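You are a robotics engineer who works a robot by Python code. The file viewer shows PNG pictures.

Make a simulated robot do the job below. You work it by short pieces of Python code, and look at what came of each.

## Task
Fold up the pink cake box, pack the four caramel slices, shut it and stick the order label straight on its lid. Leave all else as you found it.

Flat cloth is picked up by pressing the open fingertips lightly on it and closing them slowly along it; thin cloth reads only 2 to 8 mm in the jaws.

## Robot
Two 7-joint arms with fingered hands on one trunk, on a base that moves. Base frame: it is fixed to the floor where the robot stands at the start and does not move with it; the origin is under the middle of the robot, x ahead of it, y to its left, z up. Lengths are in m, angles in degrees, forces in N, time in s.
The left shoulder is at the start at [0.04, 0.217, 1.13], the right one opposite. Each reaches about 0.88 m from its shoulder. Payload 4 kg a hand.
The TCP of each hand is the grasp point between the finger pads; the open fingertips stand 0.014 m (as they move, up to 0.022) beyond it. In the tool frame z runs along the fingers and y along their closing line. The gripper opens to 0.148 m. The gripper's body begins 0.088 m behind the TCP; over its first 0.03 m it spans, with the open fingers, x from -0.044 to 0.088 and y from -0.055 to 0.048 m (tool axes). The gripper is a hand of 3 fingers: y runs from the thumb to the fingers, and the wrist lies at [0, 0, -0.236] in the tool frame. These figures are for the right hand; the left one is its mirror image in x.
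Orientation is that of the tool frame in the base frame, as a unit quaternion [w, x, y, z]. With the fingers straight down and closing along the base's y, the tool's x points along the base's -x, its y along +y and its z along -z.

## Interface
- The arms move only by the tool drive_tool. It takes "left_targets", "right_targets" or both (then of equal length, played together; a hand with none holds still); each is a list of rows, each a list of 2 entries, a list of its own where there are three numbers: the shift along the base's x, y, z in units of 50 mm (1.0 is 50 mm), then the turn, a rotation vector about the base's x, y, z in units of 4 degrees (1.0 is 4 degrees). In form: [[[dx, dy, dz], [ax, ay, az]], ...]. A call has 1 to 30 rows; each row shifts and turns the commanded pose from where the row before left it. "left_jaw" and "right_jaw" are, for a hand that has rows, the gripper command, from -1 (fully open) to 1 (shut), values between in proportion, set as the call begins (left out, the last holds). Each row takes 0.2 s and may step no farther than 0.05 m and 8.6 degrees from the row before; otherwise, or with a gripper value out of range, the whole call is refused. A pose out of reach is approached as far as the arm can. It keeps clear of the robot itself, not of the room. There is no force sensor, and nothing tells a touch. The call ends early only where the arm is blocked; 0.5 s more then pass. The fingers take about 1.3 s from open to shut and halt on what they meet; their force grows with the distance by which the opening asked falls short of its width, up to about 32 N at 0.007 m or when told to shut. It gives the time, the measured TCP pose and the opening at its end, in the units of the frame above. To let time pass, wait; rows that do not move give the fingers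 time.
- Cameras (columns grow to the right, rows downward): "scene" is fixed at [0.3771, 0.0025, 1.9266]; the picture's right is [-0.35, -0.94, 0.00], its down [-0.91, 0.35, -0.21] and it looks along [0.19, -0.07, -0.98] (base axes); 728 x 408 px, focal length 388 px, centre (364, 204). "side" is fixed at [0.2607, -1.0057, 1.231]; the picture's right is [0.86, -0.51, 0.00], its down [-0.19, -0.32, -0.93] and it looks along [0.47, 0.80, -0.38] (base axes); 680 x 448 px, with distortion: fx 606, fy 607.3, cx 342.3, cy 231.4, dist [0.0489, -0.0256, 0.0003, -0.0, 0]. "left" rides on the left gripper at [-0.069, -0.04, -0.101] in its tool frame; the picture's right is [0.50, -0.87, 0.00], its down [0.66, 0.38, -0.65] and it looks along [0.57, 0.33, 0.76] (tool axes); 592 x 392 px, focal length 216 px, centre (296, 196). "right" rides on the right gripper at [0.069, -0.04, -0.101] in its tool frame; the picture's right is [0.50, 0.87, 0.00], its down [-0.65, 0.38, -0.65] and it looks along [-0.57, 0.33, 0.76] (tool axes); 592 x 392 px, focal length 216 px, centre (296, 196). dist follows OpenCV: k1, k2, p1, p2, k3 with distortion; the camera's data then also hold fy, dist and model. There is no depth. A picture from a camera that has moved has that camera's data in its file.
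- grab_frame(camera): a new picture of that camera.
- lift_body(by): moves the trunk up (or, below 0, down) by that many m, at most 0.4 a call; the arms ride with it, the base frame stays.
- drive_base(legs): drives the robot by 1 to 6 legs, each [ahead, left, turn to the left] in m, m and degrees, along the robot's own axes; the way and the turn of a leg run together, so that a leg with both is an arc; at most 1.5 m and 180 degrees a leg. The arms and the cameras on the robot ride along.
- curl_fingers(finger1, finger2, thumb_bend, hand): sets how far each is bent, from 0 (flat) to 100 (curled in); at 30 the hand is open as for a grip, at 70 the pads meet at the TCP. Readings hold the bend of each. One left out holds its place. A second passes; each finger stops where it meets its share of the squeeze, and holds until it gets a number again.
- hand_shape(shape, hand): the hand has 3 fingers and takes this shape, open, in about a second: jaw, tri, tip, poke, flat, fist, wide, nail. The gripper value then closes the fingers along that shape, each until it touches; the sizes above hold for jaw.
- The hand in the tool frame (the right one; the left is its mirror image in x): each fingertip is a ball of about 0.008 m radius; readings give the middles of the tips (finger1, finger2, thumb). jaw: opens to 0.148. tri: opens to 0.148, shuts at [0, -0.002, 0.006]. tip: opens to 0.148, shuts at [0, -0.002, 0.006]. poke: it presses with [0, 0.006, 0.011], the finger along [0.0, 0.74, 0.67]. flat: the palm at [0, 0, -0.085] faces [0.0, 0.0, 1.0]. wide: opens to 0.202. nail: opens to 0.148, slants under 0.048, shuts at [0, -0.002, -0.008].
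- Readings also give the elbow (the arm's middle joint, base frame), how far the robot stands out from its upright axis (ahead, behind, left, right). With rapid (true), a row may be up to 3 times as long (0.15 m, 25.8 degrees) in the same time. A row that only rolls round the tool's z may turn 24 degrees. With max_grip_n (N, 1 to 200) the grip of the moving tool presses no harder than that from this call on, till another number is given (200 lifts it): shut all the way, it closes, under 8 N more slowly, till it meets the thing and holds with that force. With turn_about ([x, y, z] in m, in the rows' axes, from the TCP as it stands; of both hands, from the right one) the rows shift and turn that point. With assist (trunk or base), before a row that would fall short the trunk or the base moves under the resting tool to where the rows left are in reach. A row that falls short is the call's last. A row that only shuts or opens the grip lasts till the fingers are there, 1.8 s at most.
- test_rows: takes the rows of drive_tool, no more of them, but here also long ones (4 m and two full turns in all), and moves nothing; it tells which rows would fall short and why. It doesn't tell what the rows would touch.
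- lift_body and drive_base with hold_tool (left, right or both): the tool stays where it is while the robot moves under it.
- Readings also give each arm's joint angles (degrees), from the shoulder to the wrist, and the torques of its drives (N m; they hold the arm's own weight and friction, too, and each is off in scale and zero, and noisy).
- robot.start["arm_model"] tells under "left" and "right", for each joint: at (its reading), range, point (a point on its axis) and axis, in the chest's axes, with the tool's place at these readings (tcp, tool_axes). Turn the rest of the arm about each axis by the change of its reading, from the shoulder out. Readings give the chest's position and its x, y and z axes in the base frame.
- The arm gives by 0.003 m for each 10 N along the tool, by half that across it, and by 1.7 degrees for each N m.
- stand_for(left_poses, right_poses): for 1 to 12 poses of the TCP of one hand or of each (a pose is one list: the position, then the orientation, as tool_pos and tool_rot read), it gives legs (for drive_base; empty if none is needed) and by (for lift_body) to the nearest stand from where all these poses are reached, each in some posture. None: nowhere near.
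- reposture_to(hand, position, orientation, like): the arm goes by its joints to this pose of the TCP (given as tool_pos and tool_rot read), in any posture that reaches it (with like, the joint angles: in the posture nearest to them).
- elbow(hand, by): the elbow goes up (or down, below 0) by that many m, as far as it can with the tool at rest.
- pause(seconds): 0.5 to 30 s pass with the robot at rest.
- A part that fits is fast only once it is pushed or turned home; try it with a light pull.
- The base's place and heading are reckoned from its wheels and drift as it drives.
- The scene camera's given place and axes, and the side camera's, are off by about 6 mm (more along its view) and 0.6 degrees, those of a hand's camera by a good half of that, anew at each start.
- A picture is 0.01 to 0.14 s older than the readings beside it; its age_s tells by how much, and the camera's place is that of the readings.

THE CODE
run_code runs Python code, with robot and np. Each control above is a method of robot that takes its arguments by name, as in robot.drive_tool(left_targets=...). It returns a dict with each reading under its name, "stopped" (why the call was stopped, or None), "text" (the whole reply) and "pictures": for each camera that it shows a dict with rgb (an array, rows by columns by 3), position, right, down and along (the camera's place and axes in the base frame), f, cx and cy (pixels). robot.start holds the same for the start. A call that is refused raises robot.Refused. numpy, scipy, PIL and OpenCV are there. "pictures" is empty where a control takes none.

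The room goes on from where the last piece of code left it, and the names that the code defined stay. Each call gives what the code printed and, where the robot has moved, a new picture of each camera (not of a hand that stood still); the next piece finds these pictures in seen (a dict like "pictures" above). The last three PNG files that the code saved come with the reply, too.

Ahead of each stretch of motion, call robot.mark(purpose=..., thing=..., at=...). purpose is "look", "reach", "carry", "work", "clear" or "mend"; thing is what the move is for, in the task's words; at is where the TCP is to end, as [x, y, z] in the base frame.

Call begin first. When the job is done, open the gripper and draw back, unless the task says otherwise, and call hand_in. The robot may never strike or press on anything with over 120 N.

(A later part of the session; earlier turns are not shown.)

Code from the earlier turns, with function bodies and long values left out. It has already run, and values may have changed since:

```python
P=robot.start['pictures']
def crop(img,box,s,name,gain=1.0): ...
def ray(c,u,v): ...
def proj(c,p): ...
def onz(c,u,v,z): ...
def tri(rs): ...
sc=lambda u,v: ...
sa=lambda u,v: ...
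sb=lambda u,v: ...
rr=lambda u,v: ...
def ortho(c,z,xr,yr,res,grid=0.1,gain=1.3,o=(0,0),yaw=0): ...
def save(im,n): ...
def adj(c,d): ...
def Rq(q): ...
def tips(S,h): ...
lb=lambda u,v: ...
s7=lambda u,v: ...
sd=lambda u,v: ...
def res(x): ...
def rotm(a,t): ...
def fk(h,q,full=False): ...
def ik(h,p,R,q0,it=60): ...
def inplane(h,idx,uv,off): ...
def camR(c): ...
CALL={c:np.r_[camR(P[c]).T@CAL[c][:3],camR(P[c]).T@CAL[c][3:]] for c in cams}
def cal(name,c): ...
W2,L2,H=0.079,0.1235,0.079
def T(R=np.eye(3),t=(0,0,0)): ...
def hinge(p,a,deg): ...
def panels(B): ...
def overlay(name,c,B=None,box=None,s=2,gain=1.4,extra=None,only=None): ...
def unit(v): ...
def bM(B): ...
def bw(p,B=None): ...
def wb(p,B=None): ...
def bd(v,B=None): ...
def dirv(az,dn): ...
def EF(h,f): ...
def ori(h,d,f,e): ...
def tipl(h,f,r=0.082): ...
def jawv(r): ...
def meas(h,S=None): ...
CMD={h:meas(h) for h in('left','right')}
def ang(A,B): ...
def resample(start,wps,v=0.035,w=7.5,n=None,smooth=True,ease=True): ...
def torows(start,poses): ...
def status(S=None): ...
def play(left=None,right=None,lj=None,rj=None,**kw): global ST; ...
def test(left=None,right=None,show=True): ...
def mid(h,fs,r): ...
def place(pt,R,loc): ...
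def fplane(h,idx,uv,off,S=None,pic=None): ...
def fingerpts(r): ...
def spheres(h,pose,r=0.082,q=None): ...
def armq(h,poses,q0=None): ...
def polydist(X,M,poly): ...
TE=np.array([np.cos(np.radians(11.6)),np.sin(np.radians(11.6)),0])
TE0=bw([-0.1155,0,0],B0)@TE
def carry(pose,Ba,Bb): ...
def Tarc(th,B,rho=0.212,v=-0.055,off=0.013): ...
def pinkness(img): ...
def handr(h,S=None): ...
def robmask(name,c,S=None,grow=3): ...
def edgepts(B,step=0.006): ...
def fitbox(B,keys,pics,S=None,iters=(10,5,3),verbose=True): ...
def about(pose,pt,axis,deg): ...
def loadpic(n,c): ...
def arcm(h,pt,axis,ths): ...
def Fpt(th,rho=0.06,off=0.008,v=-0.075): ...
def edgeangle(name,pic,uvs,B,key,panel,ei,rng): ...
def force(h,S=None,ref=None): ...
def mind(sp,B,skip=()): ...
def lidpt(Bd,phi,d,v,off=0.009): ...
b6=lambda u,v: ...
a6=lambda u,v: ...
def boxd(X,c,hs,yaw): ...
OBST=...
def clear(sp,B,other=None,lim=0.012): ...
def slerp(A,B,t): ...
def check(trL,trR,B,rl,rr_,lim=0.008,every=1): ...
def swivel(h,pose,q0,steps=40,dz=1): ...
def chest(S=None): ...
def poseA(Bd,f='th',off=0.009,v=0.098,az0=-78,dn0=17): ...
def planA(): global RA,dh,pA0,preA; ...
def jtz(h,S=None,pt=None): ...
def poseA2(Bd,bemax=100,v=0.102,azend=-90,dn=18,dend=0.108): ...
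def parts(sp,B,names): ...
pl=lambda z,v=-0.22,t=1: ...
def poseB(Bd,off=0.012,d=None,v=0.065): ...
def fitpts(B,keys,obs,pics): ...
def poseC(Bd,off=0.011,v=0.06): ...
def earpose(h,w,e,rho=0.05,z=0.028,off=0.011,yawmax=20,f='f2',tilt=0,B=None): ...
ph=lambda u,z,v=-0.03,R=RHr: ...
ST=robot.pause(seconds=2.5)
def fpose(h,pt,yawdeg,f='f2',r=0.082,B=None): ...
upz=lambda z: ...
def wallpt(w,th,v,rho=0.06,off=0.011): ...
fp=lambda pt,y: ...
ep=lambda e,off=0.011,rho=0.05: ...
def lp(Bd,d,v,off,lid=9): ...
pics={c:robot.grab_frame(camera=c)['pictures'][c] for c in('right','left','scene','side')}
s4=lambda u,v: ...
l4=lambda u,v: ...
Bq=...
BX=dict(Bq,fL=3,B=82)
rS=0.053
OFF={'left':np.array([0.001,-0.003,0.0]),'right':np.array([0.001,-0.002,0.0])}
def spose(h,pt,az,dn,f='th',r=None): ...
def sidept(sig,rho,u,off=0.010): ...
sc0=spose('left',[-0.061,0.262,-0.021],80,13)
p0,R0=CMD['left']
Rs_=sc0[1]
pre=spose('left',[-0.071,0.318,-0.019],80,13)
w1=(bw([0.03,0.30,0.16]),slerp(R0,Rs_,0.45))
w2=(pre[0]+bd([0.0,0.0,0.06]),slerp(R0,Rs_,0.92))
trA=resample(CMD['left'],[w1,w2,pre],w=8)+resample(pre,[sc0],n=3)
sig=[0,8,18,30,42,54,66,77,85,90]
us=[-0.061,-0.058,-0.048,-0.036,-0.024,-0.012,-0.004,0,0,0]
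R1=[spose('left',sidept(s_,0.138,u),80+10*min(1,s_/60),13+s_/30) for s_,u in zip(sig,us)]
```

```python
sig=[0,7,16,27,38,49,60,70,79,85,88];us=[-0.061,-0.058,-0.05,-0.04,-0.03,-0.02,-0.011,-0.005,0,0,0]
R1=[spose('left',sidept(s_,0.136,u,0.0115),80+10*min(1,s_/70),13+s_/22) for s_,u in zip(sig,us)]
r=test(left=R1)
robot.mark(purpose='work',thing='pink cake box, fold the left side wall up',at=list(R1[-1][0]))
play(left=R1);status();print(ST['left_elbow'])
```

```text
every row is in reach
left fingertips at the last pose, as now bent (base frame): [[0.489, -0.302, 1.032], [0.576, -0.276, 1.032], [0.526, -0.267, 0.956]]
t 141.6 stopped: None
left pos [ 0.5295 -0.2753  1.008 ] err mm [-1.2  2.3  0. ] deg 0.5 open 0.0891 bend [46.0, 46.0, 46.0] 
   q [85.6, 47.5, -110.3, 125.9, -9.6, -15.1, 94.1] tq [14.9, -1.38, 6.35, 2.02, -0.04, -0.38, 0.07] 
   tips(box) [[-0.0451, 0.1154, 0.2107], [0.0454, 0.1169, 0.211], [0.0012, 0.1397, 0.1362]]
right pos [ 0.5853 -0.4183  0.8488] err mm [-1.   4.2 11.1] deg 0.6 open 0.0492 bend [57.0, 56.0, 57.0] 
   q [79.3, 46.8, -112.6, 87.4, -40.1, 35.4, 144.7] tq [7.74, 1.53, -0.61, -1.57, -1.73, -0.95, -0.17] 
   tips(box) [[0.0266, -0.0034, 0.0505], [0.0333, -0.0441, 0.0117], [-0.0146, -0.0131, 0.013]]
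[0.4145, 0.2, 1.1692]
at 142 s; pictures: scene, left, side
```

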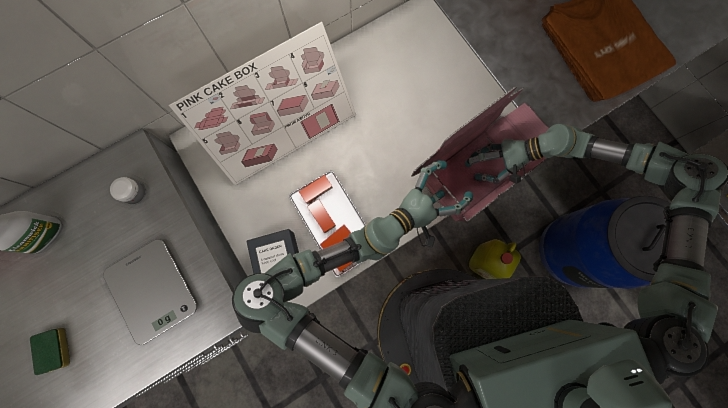

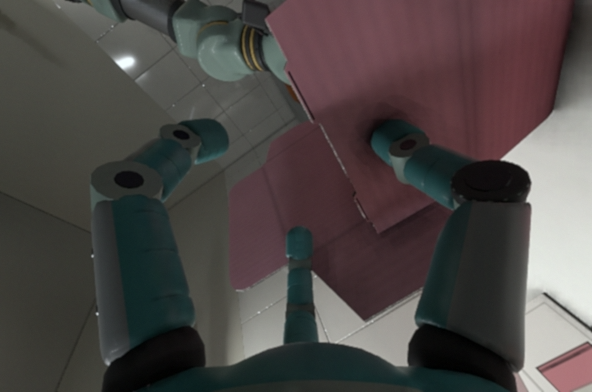

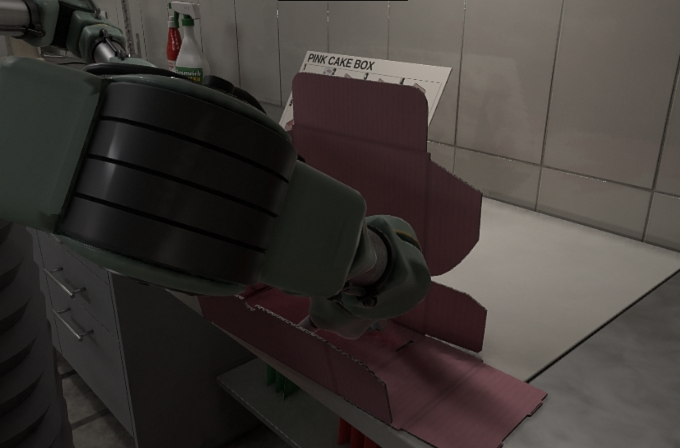

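```python
pics={c:robot.grab_frame(camera=c)['pictures'][c] for c in('right','left','scene','side')}
Bq=fitpts(dict(BX,oL=85,iL=5),['oL','iL'],[('left','iL',2,(379,234)),('left','iL',3,(266,20)),('left','oL',1,(556,110))],pics)
save(overlay('left',pics['left'],Bq,None,2,gain=2),'a.png')
save(np.concatenate([overlay('scene',pics['scene'],None,(390,110,530,240),5,gain=1.6),overlay('right',pics['right'],Bq,(230,0,500,162),4,gain=3)[:650]],1) if False else overlay('scene',pics['scene'],None,(390,110,530,240),6,gain=1.8),'b.png')
save(overlay('right',pics['right'],Bq,(150,0,550,200),3,gain=3),'c.png')
```

```text
{'oL': 80.4, 'iL': 13.9} res [-1.9 -1.  -5.9 -8.3  7.8  0.6]
at 142 s; pictures: a.png, b.png, c.png
```

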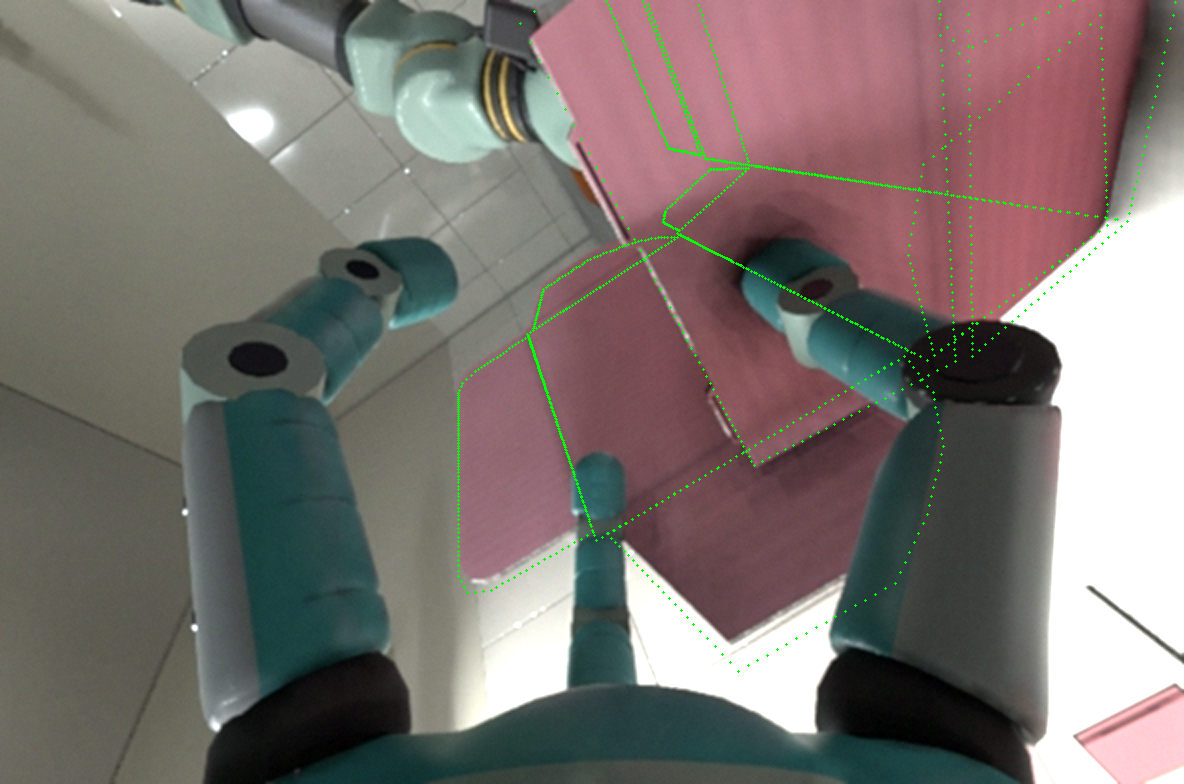

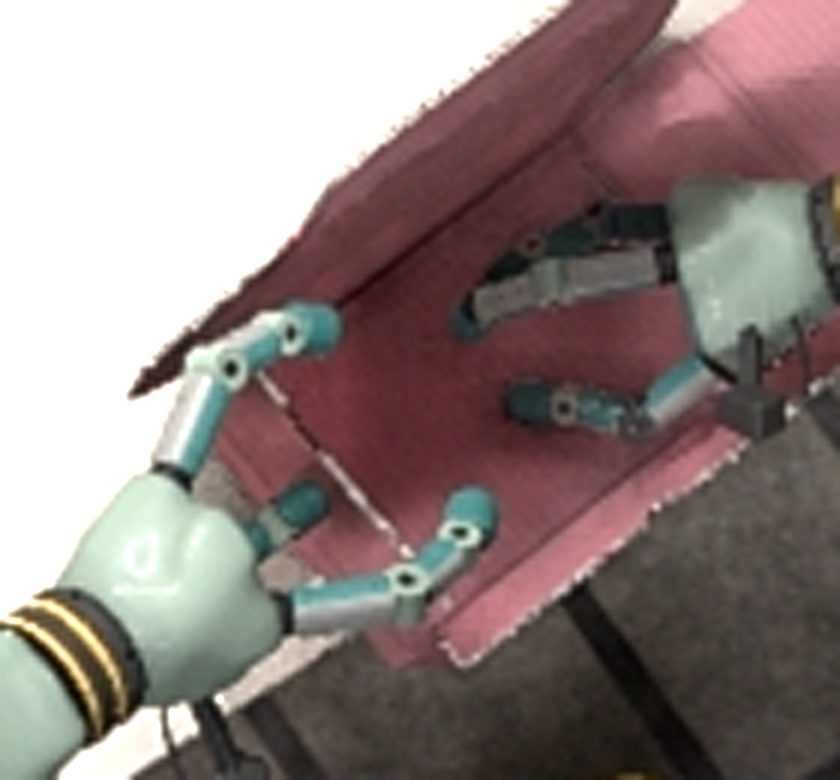

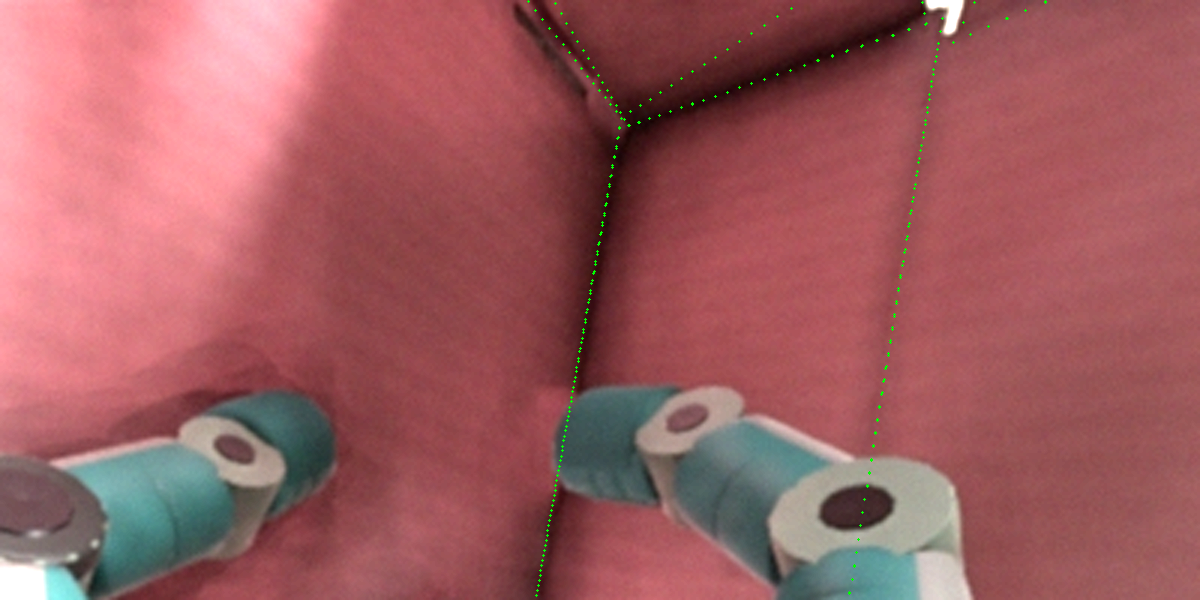

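```python
def balls(h,S=None):
    S=S or ST;p,R=meas(h,S);t=np.array(S[h+'_fingertips']);e=t*[1,1,0];e/=np.linalg.norm(e,axis=1)[:,None]
    return p+(t+e*0.003+[0,0,0.001])@R.T
cs_=cal('scene',pics['scene'])
for h,i,uv in(('left',0,(473,511)),('left',1,(318,326)),('left',2,(308,498)),('right',0,(466,322)),('right',2,(524,402))):
    b=balls(h)[i];o=onz(cs_,390+uv[0]/6,110+uv[1]/6,b[2]);print(h,i,((o-b)@bM(BX)[0]*1000).round(1))
Bl=fitpts(dict(BX,oL=87,iL=2),['x','y','oL','iL'],[('left','iL',2,(379,234)),('left','iL',3,(266,20)),('left','oL',1,(556,110)),('left','fL',5,(366,322)),('left','lid',2,(311,269))],pics)
print(wb([Bl['x'],Bl['y'],0.82]))
```

```text
left 0 [1.8 5.6 0. ]
left 1 [ 1.7  3.5 -0. ]
left 2 [1.9 3.8 0. ]
right 0 [0.4 5.9 0. ]
right 2 [0.9 3.7 0. ]
{'x': 0.5719, 'y': -0.4038, 'oL': 77.4, 'iL': 16.2} res [ -0.4   0.2   0.4   0.2  -2.6   2.9   0.1   5.5 -12.8  -2. ]
[ 0.0031 -0.0057  0.    ]
at 142 s; pictures: none, as the robot has not moved
```

```python
SH=bd([0.0015,0.004,0])
for c in('scene','side'): CALL[c][:3]-=camR(P[c]).T@SH
BX['x']-=SH[0];BX['y']-=SH[1];TE0-=SH@TE
OFF={'left':np.array([0.0005,-0.0025,0.0]),'right':np.array([0.0,-0.003,0.0])}
def rollpt(psi,rho=0.056,off=0.012,u=0):
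    t=np.radians(psi);return [u,0.122-rho*np.sin(t)+off*np.cos(t),0.079+rho*np.cos(t)+off*np.sin(t)]
def rollplan(h):
    R2=[spose(h,rollpt(a),90,17+a/20) for a in(0,14,28,42,52)]
    R3=[spose(h,[0,v,z],90,dn) for v,z,dn in((0.099,0.122,19),(0.114,0.112,19),(0.128,0.093,20),(0.1345,0.075,23),(0.1345,0.063,28))]
    R4=[spose(h,[0,0.1345,0.061],90,dn) for dn in(35,42,49,56,63,70,75)]
    return R2,R3,R4
R2,R3,R4=rollplan('left')
ps=[0,14,28,42,52,44,36,30,30,38,46,56,66,76,86,94,99]
check(R2+R3+R4,None,lambda i:dict(BX,oL=90,iL=ps[i]),rS,0.033,lim=0.008)
r=test(left=R2+R3+R4)
```

```text
0 L {'iL': 'th2 -6'} R {}
1 L {'iL': 'th2 -7'} R {}
2 L {'iL': 'th2 -7'} R {}
3 L {'iL': 'th2 -7'} R {}
4 L {'iL': 'th2 -7'} R {}
5 L {'iL': 'th2 -6'} R {}
6 L {'iL': 'th2 -6'} R {}
7 L {'oL': 'th2 2', 'iL': 'th2 -7'} R {}
8 L {'eFL': 'th2 6', 'eBL': 'th2 7', 'oL': 'th2 -5', 'iL': 'f22 -0'} R {}
9 L {'eFL': 'th2 4', 'eBL': 'th2 6', 'oL': 'th2 -5', 'iL': 'f12 -5'} R {}
10 L {'eFL': 'th2 4', 'eBL': 'th2 6', 'oL': 'th2 -5', 'iL': 'f12 -7'} R {}
11 L {'eFL': 'th2 4', 'eBL': 'th2 6', 'oL': 'th2 -5', 'iL': 'f22 -7'} R {}
12 L {'eFL': 'th2 4', 'eBL': 'th2 7', 'oL': 'th2 -4', 'iL': 'f12 -6'} R {}
13 L {'eFL': 'th2 4', 'eBL': 'th2 7', 'oL': 'th2 -4', 'iL': 'f22 -5'} R {}
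14 L {'eFL': 'th2 4', 'eBL': 'th2 7', 'oL': 'th2 -4', 'iL': 'f12 -3'} R {}
15 L {'eFL': 'th2 4', 'eBL': 'th2 7', 'oL': 'th2 -4', 'iL': 'f12 -3'} R {}
16 L {'eFL': 'th2 4', 'eBL': 'th2 7', 'oL': 'th2 -3', 'iL': 'f12 -4'} R {}
N 17 ik 0.0003 0.0002 [ 113.    0. -138.   98.  119.  -33.   21.] [  79.   46. -112.   86.  -40.   36.  144.]
every row is in reach
left fingertips at the last pose, as now bent (base frame): [[0.505, -0.362, 0.902], [0.592, -0.335, 0.902], [0.527, -0.276, 0.882]]
at 142 s; pictures: scene, side
```

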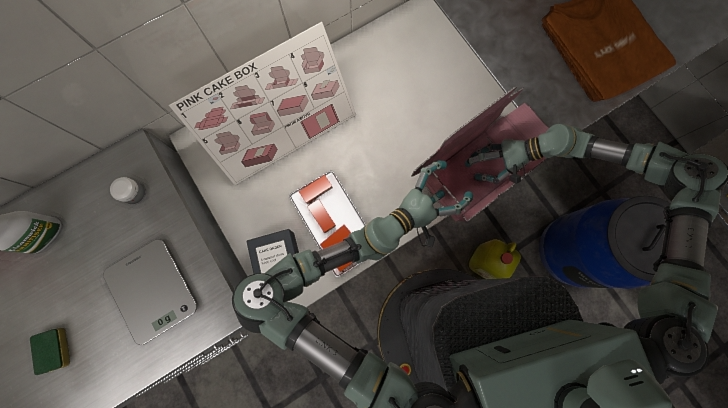

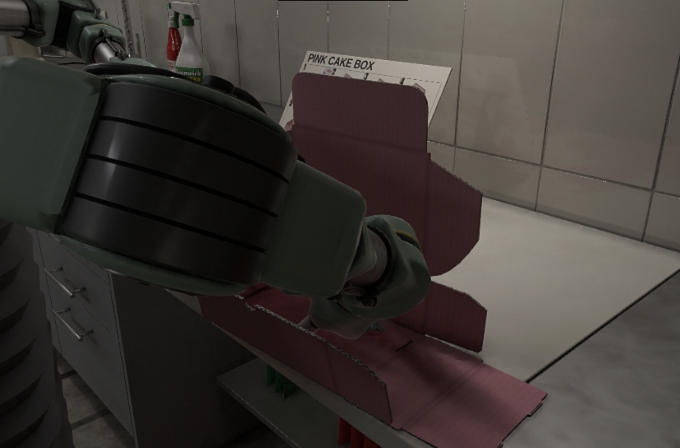

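```python
robot.mark(purpose='work',thing='pink cake box, roll the left side wall over',at=list(R3[2][0]))
play(left=R2+R3[:3]);status()
pics={c:robot.grab_frame(camera=c)['pictures'][c] for c in('right','left','scene','side')}
save(overlay('left',pics['left'],dict(BX,oL=88,iL=32),None,2,gain=2),'a.png')
save(overlay('scene',pics['scene'],None,(390,110,530,240),5,gain=1.8),'b.png')
```

```text
t 143.8 stopped: None
left pos [ 0.531 -0.294  0.967] err mm [-3.1  1.4  2.1] deg 0.5 open 0.0909 bend [46.0, 46.0, 46.0] 
   q [81.8, 42.5, -111.1, 121.8, -7.6, -17.2, 91.6] tq [14.59, 0.08, 5.33, 1.83, 0.09, -0.41, 0.02] 
   tips(box) [[-0.0475, 0.1, 0.1693], [0.043, 0.1013, 0.1689], [-0.0019, 0.1281, 0.0958]]
right pos [ 0.5856 -0.4182  0.8489] err mm [-0.7  4.3 11.2] deg 0.5 open 0.0502 bend [57.0, 56.0, 57.0] 
   q [79.3, 46.8, -112.5, 87.5, -40.1, 35.2, 144.7] tq [7.27, 1.71, -1.14, -0.95, -1.62, -0.85, -0.2] 
   tips(box) [[0.0284, 0.0006, 0.0506], [0.034, -0.0391, 0.0114], [-0.0127, -0.0091, 0.0131]]
at 144 s; pictures: scene, left, side, a.png, b.png
```

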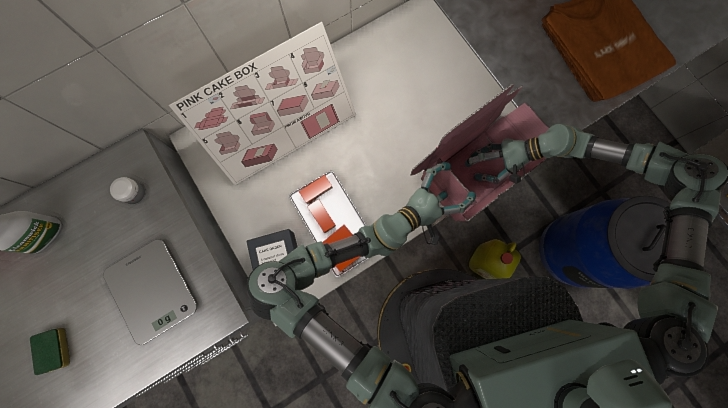

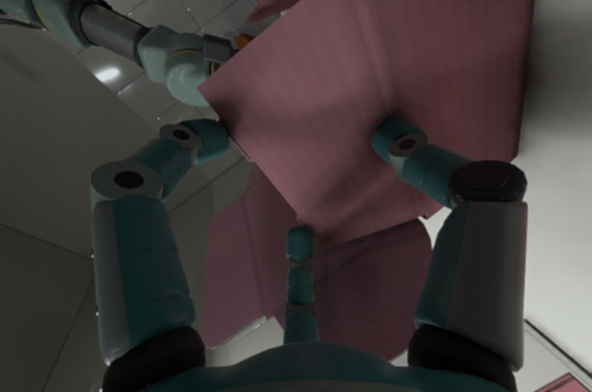

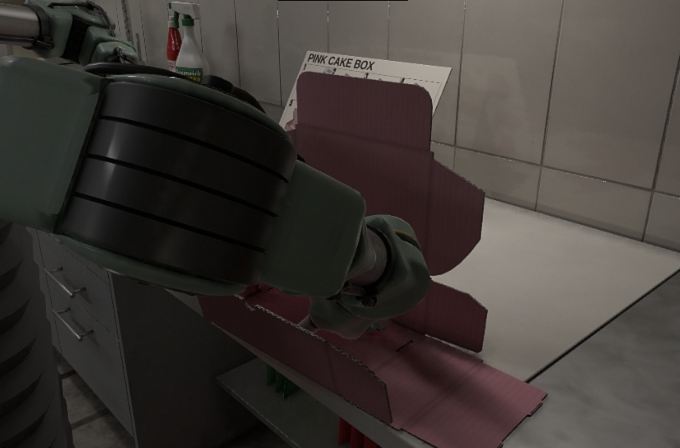

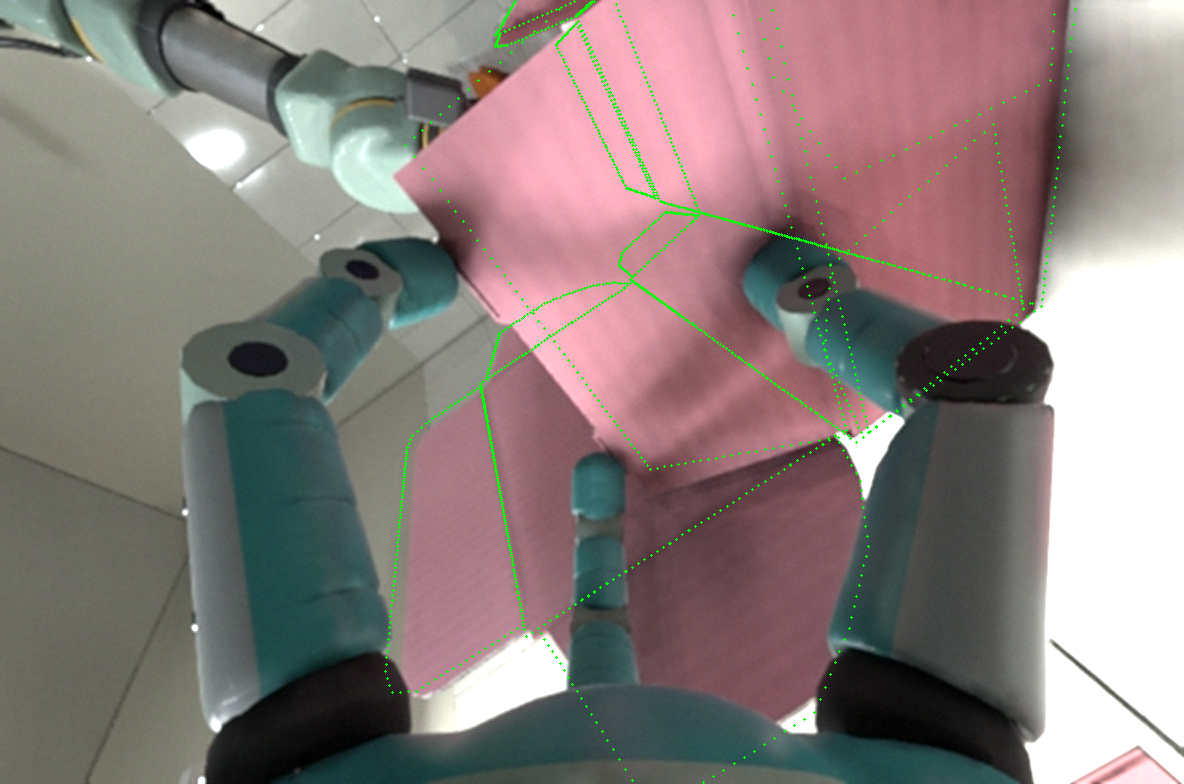

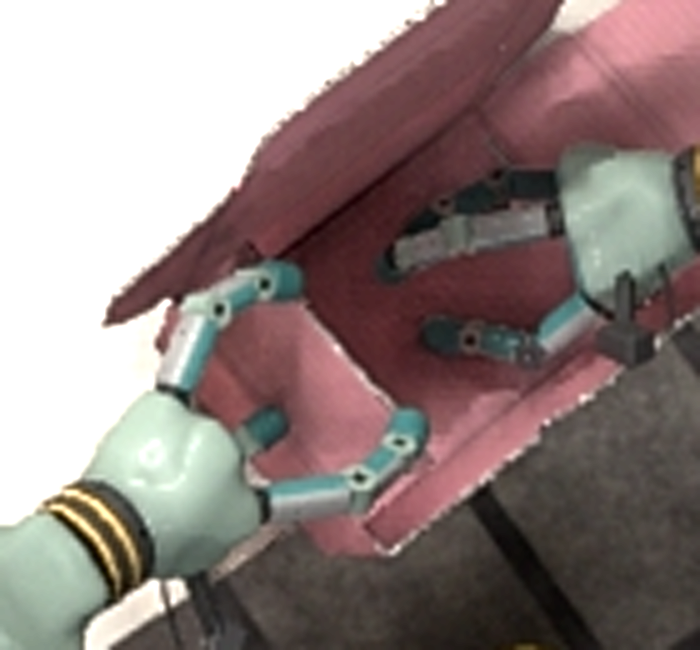

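```python
import inspect
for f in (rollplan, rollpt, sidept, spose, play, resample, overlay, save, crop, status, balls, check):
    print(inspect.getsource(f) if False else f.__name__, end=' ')
print()
print(BX)
status()
```

```text
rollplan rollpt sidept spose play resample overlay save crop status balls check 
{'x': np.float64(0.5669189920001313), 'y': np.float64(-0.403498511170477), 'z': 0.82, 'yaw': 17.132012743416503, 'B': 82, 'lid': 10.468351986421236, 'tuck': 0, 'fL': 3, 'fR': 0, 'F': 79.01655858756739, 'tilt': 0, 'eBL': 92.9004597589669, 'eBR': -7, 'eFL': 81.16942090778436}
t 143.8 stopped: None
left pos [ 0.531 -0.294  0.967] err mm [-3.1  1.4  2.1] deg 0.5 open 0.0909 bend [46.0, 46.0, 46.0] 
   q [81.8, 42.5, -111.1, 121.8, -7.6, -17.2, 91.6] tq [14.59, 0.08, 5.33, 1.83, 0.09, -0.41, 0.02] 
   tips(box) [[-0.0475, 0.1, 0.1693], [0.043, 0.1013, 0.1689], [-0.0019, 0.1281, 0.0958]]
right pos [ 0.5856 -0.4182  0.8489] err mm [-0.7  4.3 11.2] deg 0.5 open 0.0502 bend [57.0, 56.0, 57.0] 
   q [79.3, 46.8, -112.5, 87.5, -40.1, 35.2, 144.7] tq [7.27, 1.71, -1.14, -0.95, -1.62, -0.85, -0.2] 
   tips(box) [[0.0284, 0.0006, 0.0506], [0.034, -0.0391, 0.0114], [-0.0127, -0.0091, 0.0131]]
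at 144 s; pictures: none, as the robot has not moved
```

```python
import dis
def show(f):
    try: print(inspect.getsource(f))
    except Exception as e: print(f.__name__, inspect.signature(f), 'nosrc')
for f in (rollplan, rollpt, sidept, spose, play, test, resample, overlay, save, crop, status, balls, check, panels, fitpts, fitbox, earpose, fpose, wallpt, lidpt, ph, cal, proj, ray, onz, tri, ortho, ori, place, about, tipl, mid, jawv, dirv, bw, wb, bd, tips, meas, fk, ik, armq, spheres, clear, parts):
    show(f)
print(R3); print(R4)
P={c:robot.grab_frame(camera=c) for c in ('scene','side','left','right')}
print(P['scene'].keys())
```

```text
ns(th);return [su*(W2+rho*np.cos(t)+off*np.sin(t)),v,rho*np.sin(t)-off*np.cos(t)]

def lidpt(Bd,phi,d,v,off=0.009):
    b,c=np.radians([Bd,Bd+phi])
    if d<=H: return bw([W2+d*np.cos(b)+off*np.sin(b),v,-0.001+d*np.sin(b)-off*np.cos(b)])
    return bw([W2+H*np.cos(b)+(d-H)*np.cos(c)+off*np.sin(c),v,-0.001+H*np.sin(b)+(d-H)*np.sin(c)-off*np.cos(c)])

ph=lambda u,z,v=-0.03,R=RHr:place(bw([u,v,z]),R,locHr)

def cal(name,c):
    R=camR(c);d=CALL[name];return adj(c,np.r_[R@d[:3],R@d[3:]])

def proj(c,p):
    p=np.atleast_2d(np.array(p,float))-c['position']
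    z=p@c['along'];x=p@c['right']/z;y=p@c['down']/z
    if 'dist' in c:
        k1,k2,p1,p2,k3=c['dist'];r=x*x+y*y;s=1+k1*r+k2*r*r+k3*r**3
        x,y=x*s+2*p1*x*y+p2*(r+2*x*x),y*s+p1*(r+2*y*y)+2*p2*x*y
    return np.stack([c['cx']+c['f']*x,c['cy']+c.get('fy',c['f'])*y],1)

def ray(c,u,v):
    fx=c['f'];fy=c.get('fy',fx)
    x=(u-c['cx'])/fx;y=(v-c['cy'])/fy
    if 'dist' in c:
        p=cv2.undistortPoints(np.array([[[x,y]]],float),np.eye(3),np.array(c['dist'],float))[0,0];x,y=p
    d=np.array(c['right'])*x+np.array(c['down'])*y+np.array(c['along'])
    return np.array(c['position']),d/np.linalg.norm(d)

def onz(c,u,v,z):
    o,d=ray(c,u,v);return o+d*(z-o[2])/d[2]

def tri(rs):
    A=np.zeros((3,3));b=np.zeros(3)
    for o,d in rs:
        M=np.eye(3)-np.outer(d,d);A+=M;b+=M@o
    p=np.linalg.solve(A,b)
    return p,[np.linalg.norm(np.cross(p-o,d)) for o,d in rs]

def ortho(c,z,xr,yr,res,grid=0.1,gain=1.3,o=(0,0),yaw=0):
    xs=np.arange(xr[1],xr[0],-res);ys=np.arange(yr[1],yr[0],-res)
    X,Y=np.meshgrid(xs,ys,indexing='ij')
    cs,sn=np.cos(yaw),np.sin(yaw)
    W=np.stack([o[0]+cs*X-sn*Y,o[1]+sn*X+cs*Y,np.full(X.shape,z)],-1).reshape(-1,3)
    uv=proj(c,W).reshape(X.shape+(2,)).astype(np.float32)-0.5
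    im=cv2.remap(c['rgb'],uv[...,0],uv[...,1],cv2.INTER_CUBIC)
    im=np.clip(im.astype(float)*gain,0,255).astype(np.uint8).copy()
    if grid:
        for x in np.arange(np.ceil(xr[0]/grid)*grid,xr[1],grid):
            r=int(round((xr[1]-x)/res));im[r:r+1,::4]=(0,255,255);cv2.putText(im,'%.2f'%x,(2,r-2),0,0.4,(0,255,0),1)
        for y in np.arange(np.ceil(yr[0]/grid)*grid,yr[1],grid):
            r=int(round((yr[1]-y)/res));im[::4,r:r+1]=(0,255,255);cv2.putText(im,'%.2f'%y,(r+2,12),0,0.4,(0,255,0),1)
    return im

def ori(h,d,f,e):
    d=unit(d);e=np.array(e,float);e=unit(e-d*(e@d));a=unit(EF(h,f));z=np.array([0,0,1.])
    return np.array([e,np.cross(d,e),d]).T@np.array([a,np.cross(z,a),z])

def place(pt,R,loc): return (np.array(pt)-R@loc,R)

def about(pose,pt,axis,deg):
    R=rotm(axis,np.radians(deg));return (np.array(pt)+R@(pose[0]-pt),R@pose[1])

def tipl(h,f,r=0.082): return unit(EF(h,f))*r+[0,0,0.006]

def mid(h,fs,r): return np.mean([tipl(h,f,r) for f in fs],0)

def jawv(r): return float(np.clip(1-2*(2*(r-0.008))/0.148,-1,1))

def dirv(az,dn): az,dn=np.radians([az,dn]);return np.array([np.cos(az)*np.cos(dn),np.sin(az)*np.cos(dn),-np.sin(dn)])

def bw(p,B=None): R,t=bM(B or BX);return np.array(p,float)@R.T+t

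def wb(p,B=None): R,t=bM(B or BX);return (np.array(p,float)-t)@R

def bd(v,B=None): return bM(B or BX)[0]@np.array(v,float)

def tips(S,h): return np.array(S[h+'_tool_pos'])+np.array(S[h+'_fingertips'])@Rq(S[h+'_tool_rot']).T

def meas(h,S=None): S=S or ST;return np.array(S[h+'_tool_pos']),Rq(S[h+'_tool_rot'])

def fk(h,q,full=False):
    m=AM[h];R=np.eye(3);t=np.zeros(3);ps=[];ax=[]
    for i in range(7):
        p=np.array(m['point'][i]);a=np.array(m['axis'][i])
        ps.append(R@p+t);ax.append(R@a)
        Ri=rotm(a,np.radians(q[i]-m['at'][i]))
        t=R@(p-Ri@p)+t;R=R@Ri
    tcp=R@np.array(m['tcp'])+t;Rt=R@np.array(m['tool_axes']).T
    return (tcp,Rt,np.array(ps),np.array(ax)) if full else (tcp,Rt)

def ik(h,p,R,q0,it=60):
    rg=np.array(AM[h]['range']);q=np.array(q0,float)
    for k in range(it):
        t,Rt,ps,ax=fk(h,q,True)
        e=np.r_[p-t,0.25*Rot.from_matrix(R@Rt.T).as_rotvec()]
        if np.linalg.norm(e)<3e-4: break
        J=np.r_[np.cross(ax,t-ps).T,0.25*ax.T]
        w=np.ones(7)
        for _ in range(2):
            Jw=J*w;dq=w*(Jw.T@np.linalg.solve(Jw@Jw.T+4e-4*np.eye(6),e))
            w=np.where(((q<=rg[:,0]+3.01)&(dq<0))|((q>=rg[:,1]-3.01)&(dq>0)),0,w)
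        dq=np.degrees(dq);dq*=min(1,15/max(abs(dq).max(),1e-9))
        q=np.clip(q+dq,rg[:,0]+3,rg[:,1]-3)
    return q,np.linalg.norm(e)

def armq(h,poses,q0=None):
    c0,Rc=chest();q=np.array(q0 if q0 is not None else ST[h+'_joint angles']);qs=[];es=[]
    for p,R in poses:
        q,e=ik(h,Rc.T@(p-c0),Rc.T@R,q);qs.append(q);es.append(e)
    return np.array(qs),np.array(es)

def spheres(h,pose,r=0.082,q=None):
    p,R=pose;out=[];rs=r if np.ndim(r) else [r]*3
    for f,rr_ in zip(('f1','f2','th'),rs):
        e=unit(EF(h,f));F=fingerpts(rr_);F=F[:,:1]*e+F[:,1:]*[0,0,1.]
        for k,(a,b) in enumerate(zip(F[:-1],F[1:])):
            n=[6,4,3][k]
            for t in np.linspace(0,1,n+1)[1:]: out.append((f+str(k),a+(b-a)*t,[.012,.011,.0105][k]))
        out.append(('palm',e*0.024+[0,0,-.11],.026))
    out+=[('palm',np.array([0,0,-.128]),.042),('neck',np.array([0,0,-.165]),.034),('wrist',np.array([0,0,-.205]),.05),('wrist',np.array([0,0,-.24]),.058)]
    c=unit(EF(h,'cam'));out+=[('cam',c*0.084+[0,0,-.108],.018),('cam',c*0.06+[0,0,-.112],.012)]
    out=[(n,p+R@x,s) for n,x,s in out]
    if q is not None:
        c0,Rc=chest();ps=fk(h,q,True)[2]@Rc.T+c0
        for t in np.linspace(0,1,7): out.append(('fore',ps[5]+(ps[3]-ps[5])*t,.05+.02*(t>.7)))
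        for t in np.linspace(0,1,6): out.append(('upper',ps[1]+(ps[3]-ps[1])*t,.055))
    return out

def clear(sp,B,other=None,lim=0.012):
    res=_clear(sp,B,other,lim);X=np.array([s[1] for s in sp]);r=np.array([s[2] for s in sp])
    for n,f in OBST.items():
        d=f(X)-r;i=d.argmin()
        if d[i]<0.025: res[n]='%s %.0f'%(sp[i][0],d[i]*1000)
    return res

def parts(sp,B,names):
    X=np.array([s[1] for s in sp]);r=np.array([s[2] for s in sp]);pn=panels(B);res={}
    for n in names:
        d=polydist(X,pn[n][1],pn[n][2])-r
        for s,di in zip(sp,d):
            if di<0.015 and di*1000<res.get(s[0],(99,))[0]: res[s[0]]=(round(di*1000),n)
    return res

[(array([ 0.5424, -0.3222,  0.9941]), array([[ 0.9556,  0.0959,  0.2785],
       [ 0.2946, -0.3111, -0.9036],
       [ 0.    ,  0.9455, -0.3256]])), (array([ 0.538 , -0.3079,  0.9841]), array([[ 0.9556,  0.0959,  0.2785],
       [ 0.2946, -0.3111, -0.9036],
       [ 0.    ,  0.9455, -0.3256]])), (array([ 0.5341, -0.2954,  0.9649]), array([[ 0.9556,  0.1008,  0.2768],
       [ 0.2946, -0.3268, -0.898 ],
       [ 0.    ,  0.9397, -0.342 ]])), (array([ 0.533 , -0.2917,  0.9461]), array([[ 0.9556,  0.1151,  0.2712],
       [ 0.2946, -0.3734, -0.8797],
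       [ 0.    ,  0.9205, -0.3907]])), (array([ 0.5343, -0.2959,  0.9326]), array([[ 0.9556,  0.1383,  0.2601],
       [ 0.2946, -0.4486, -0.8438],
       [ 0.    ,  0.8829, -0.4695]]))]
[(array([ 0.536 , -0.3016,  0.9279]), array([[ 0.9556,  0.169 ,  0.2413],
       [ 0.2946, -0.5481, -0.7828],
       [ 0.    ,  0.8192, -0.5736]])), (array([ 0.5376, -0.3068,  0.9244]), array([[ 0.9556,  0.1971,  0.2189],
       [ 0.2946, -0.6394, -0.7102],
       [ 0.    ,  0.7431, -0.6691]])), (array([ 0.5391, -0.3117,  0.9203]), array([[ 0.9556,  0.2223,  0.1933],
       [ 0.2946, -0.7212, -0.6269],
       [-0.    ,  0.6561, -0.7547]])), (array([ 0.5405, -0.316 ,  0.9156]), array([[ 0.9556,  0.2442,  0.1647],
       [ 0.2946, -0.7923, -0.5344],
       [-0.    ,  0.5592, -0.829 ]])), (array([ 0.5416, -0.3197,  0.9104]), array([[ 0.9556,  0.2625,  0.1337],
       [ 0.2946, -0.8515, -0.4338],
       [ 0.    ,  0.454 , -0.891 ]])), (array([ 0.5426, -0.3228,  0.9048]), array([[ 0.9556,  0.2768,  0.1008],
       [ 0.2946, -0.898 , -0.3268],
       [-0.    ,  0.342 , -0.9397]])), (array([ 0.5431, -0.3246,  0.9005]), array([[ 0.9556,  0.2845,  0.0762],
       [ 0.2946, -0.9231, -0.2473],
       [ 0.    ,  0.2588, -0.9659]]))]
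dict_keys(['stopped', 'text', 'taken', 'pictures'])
at 144 s; pictures: none, as the robot has not moved
```

```python
PIC={c:P[c]['pictures'][c] for c in P}
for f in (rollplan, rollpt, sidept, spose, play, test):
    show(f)
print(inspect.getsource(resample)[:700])
Bn=dict(BX,oL=88,iL=30)
save(overlay('side',PIC['side'],Bn,(200,60,600,400),3),'a.png')
save(overlay('left',PIC['left'],Bn,None,2),'b.png')
save(overlay('scene',PIC['scene'],Bn,(400,110,620,300),5),'c.png')
```

```text
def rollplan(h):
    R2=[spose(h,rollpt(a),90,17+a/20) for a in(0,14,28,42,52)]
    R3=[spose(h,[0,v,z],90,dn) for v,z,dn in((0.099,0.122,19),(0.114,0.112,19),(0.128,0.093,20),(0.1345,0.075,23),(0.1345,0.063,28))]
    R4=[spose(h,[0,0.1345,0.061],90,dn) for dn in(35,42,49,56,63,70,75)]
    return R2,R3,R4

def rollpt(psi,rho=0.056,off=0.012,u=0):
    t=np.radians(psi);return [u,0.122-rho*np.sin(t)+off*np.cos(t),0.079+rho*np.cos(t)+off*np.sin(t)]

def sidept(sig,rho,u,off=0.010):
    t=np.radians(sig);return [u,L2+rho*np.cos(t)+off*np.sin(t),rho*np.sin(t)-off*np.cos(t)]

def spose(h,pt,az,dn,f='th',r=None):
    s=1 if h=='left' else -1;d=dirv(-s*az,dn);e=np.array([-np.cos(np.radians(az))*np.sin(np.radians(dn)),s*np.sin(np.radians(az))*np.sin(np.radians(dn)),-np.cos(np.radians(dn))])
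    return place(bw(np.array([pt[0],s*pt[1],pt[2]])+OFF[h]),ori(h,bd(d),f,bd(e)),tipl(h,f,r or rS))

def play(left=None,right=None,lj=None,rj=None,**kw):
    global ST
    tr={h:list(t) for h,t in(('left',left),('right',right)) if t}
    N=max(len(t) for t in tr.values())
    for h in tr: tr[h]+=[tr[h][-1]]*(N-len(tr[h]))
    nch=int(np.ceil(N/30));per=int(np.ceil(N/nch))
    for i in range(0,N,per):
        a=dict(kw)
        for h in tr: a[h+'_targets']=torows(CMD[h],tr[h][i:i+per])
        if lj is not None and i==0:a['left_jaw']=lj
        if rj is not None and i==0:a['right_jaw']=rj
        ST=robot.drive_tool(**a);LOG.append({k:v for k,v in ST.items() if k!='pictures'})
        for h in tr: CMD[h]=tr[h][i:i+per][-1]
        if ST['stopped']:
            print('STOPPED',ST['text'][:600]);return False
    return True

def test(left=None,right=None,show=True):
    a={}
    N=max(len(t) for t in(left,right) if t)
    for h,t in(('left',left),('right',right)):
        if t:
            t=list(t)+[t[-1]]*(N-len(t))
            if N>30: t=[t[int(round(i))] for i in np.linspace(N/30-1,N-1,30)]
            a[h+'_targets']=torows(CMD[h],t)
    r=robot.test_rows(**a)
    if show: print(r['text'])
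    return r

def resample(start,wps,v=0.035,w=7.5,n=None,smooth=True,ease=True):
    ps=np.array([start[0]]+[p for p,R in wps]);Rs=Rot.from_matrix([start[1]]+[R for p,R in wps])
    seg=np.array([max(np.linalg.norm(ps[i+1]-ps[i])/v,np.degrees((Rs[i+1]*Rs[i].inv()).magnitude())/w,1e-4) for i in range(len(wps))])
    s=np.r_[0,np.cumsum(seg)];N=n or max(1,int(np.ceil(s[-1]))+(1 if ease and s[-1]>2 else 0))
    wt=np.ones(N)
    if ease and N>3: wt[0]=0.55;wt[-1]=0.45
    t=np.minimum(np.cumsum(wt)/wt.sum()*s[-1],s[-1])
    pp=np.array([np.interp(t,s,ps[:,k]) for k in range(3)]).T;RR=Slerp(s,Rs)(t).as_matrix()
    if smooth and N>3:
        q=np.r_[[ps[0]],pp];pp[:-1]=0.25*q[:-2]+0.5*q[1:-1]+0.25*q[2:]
at 144 s; pictures: a.png, b.png, c.png
```

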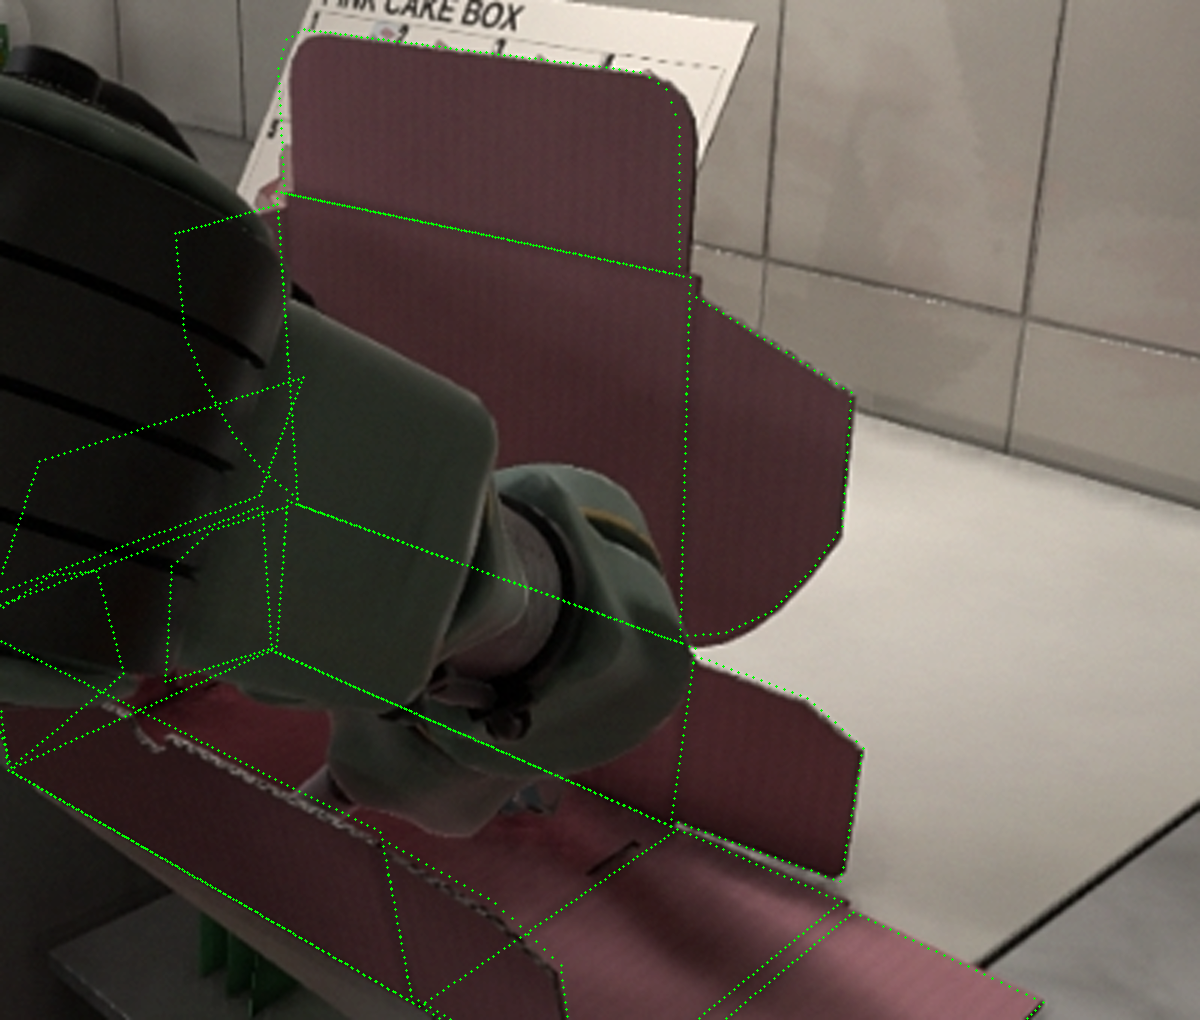

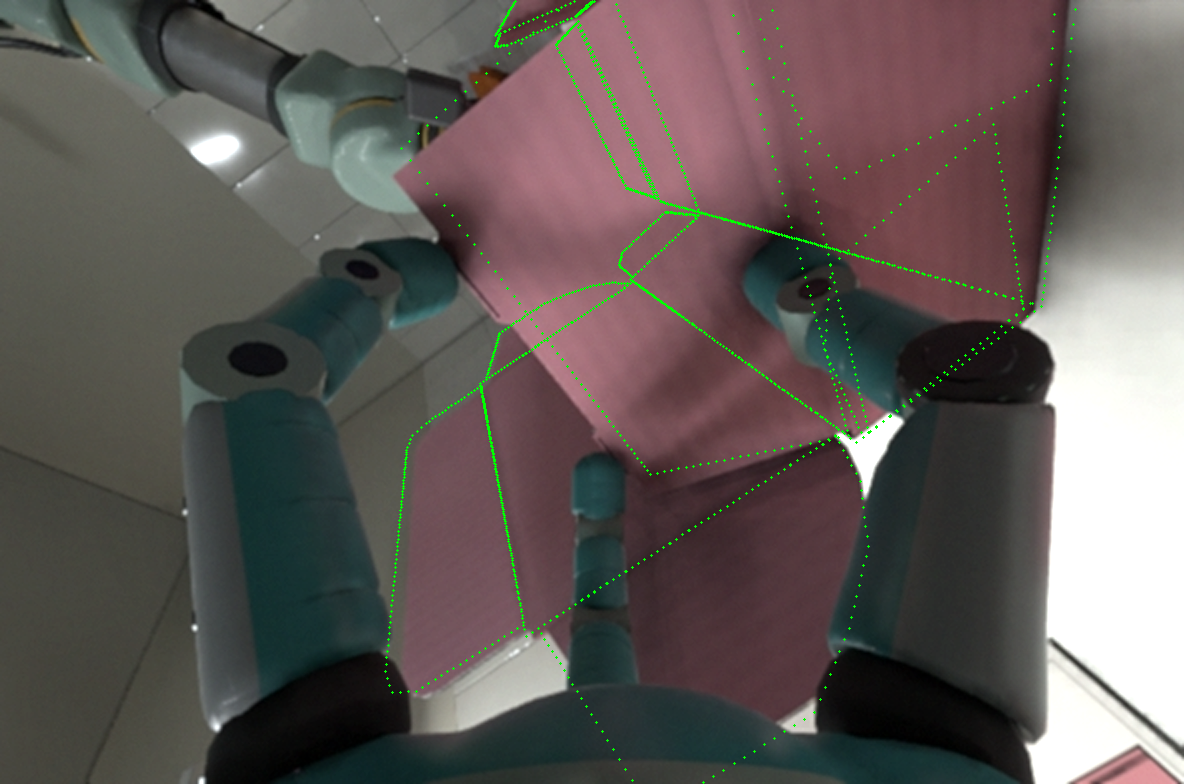

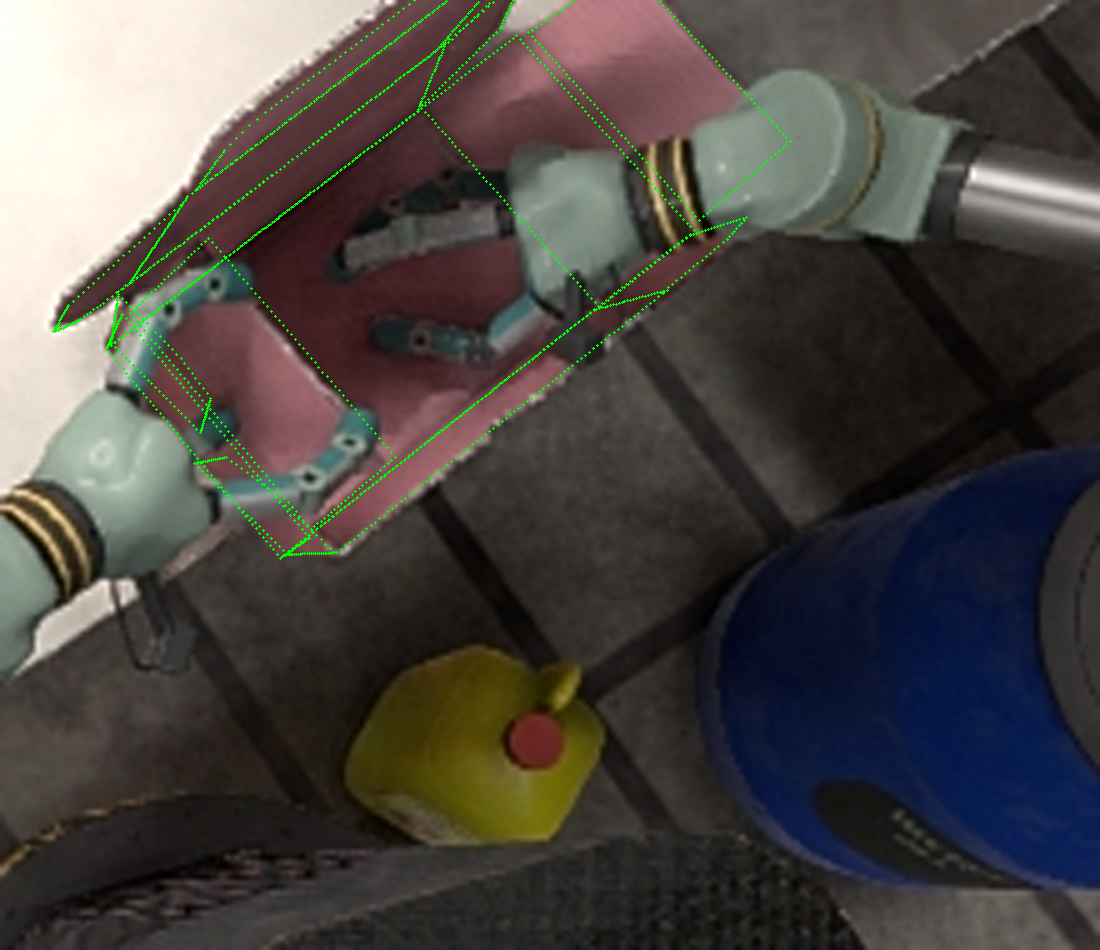

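```python
c=cal('left',PIC['left'])
for uv in ((394/2,176/2),(645/2,498/2),(499/2,318/2),(596/2,440/2)):
    o,d=ray(c,*uv);o=wb(o);d=bM(BX)[0].T@d
    print(uv,[np.round(o+d*(u-o[0])/d[0],4).tolist() for u in ((-.073,-.076) if uv[0]<200 else (.073,.076) if uv[0]>320 else (-.025,-.028) if uv[0]<260 else (.025,.028))])
Bn=fitpts(dict(BX,oL=88,iL=30),['oL','iL'],[('left','iL',3,(394/2,176/2)),('left','iL',2,(645/2,498/2))],PIC)
print(np.round(wb(panels(Bn)['iL'][0]),4), np.round(wb(balls('left')),4), OFF)
save(overlay('left',PIC['left'],None,(170,40,480,290),4),'b.png')
```

```text
(197.0, 88.0) [[-0.073, 0.8772, 0.0738], [-0.076, 1.5283, 0.0044]]
(322.5, 249.0) [[0.073, 0.0973, 0.1595], [0.076, 0.0947, 0.1598]]
(249.5, 159.0) [[-0.025, 0.0921, 0.1596], [-0.028, 0.1006, 0.1586]]
(298.0, 220.0) [[0.025, 0.1054, 0.1588], [0.028, 0.1018, 0.1592]]
{'oL': 91.2, 'iL': 17.0} res [-6.7 -6.7  1.5 -2. ]
[[-0.076   0.1207  0.0839]
 [ 0.076   0.1207  0.0839]
 [ 0.073   0.0964  0.1575]
 [-0.073   0.0964  0.1575]] [[-0.0501  0.0986  0.1704]
 [ 0.0456  0.0998  0.1699]
 [-0.0019  0.1282  0.0926]] {'left': array([ 0.0005, -0.0025,  0.    ]), 'right': array([ 0.   , -0.003,  0.   ])}
at 144 s; pictures: b.png
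```

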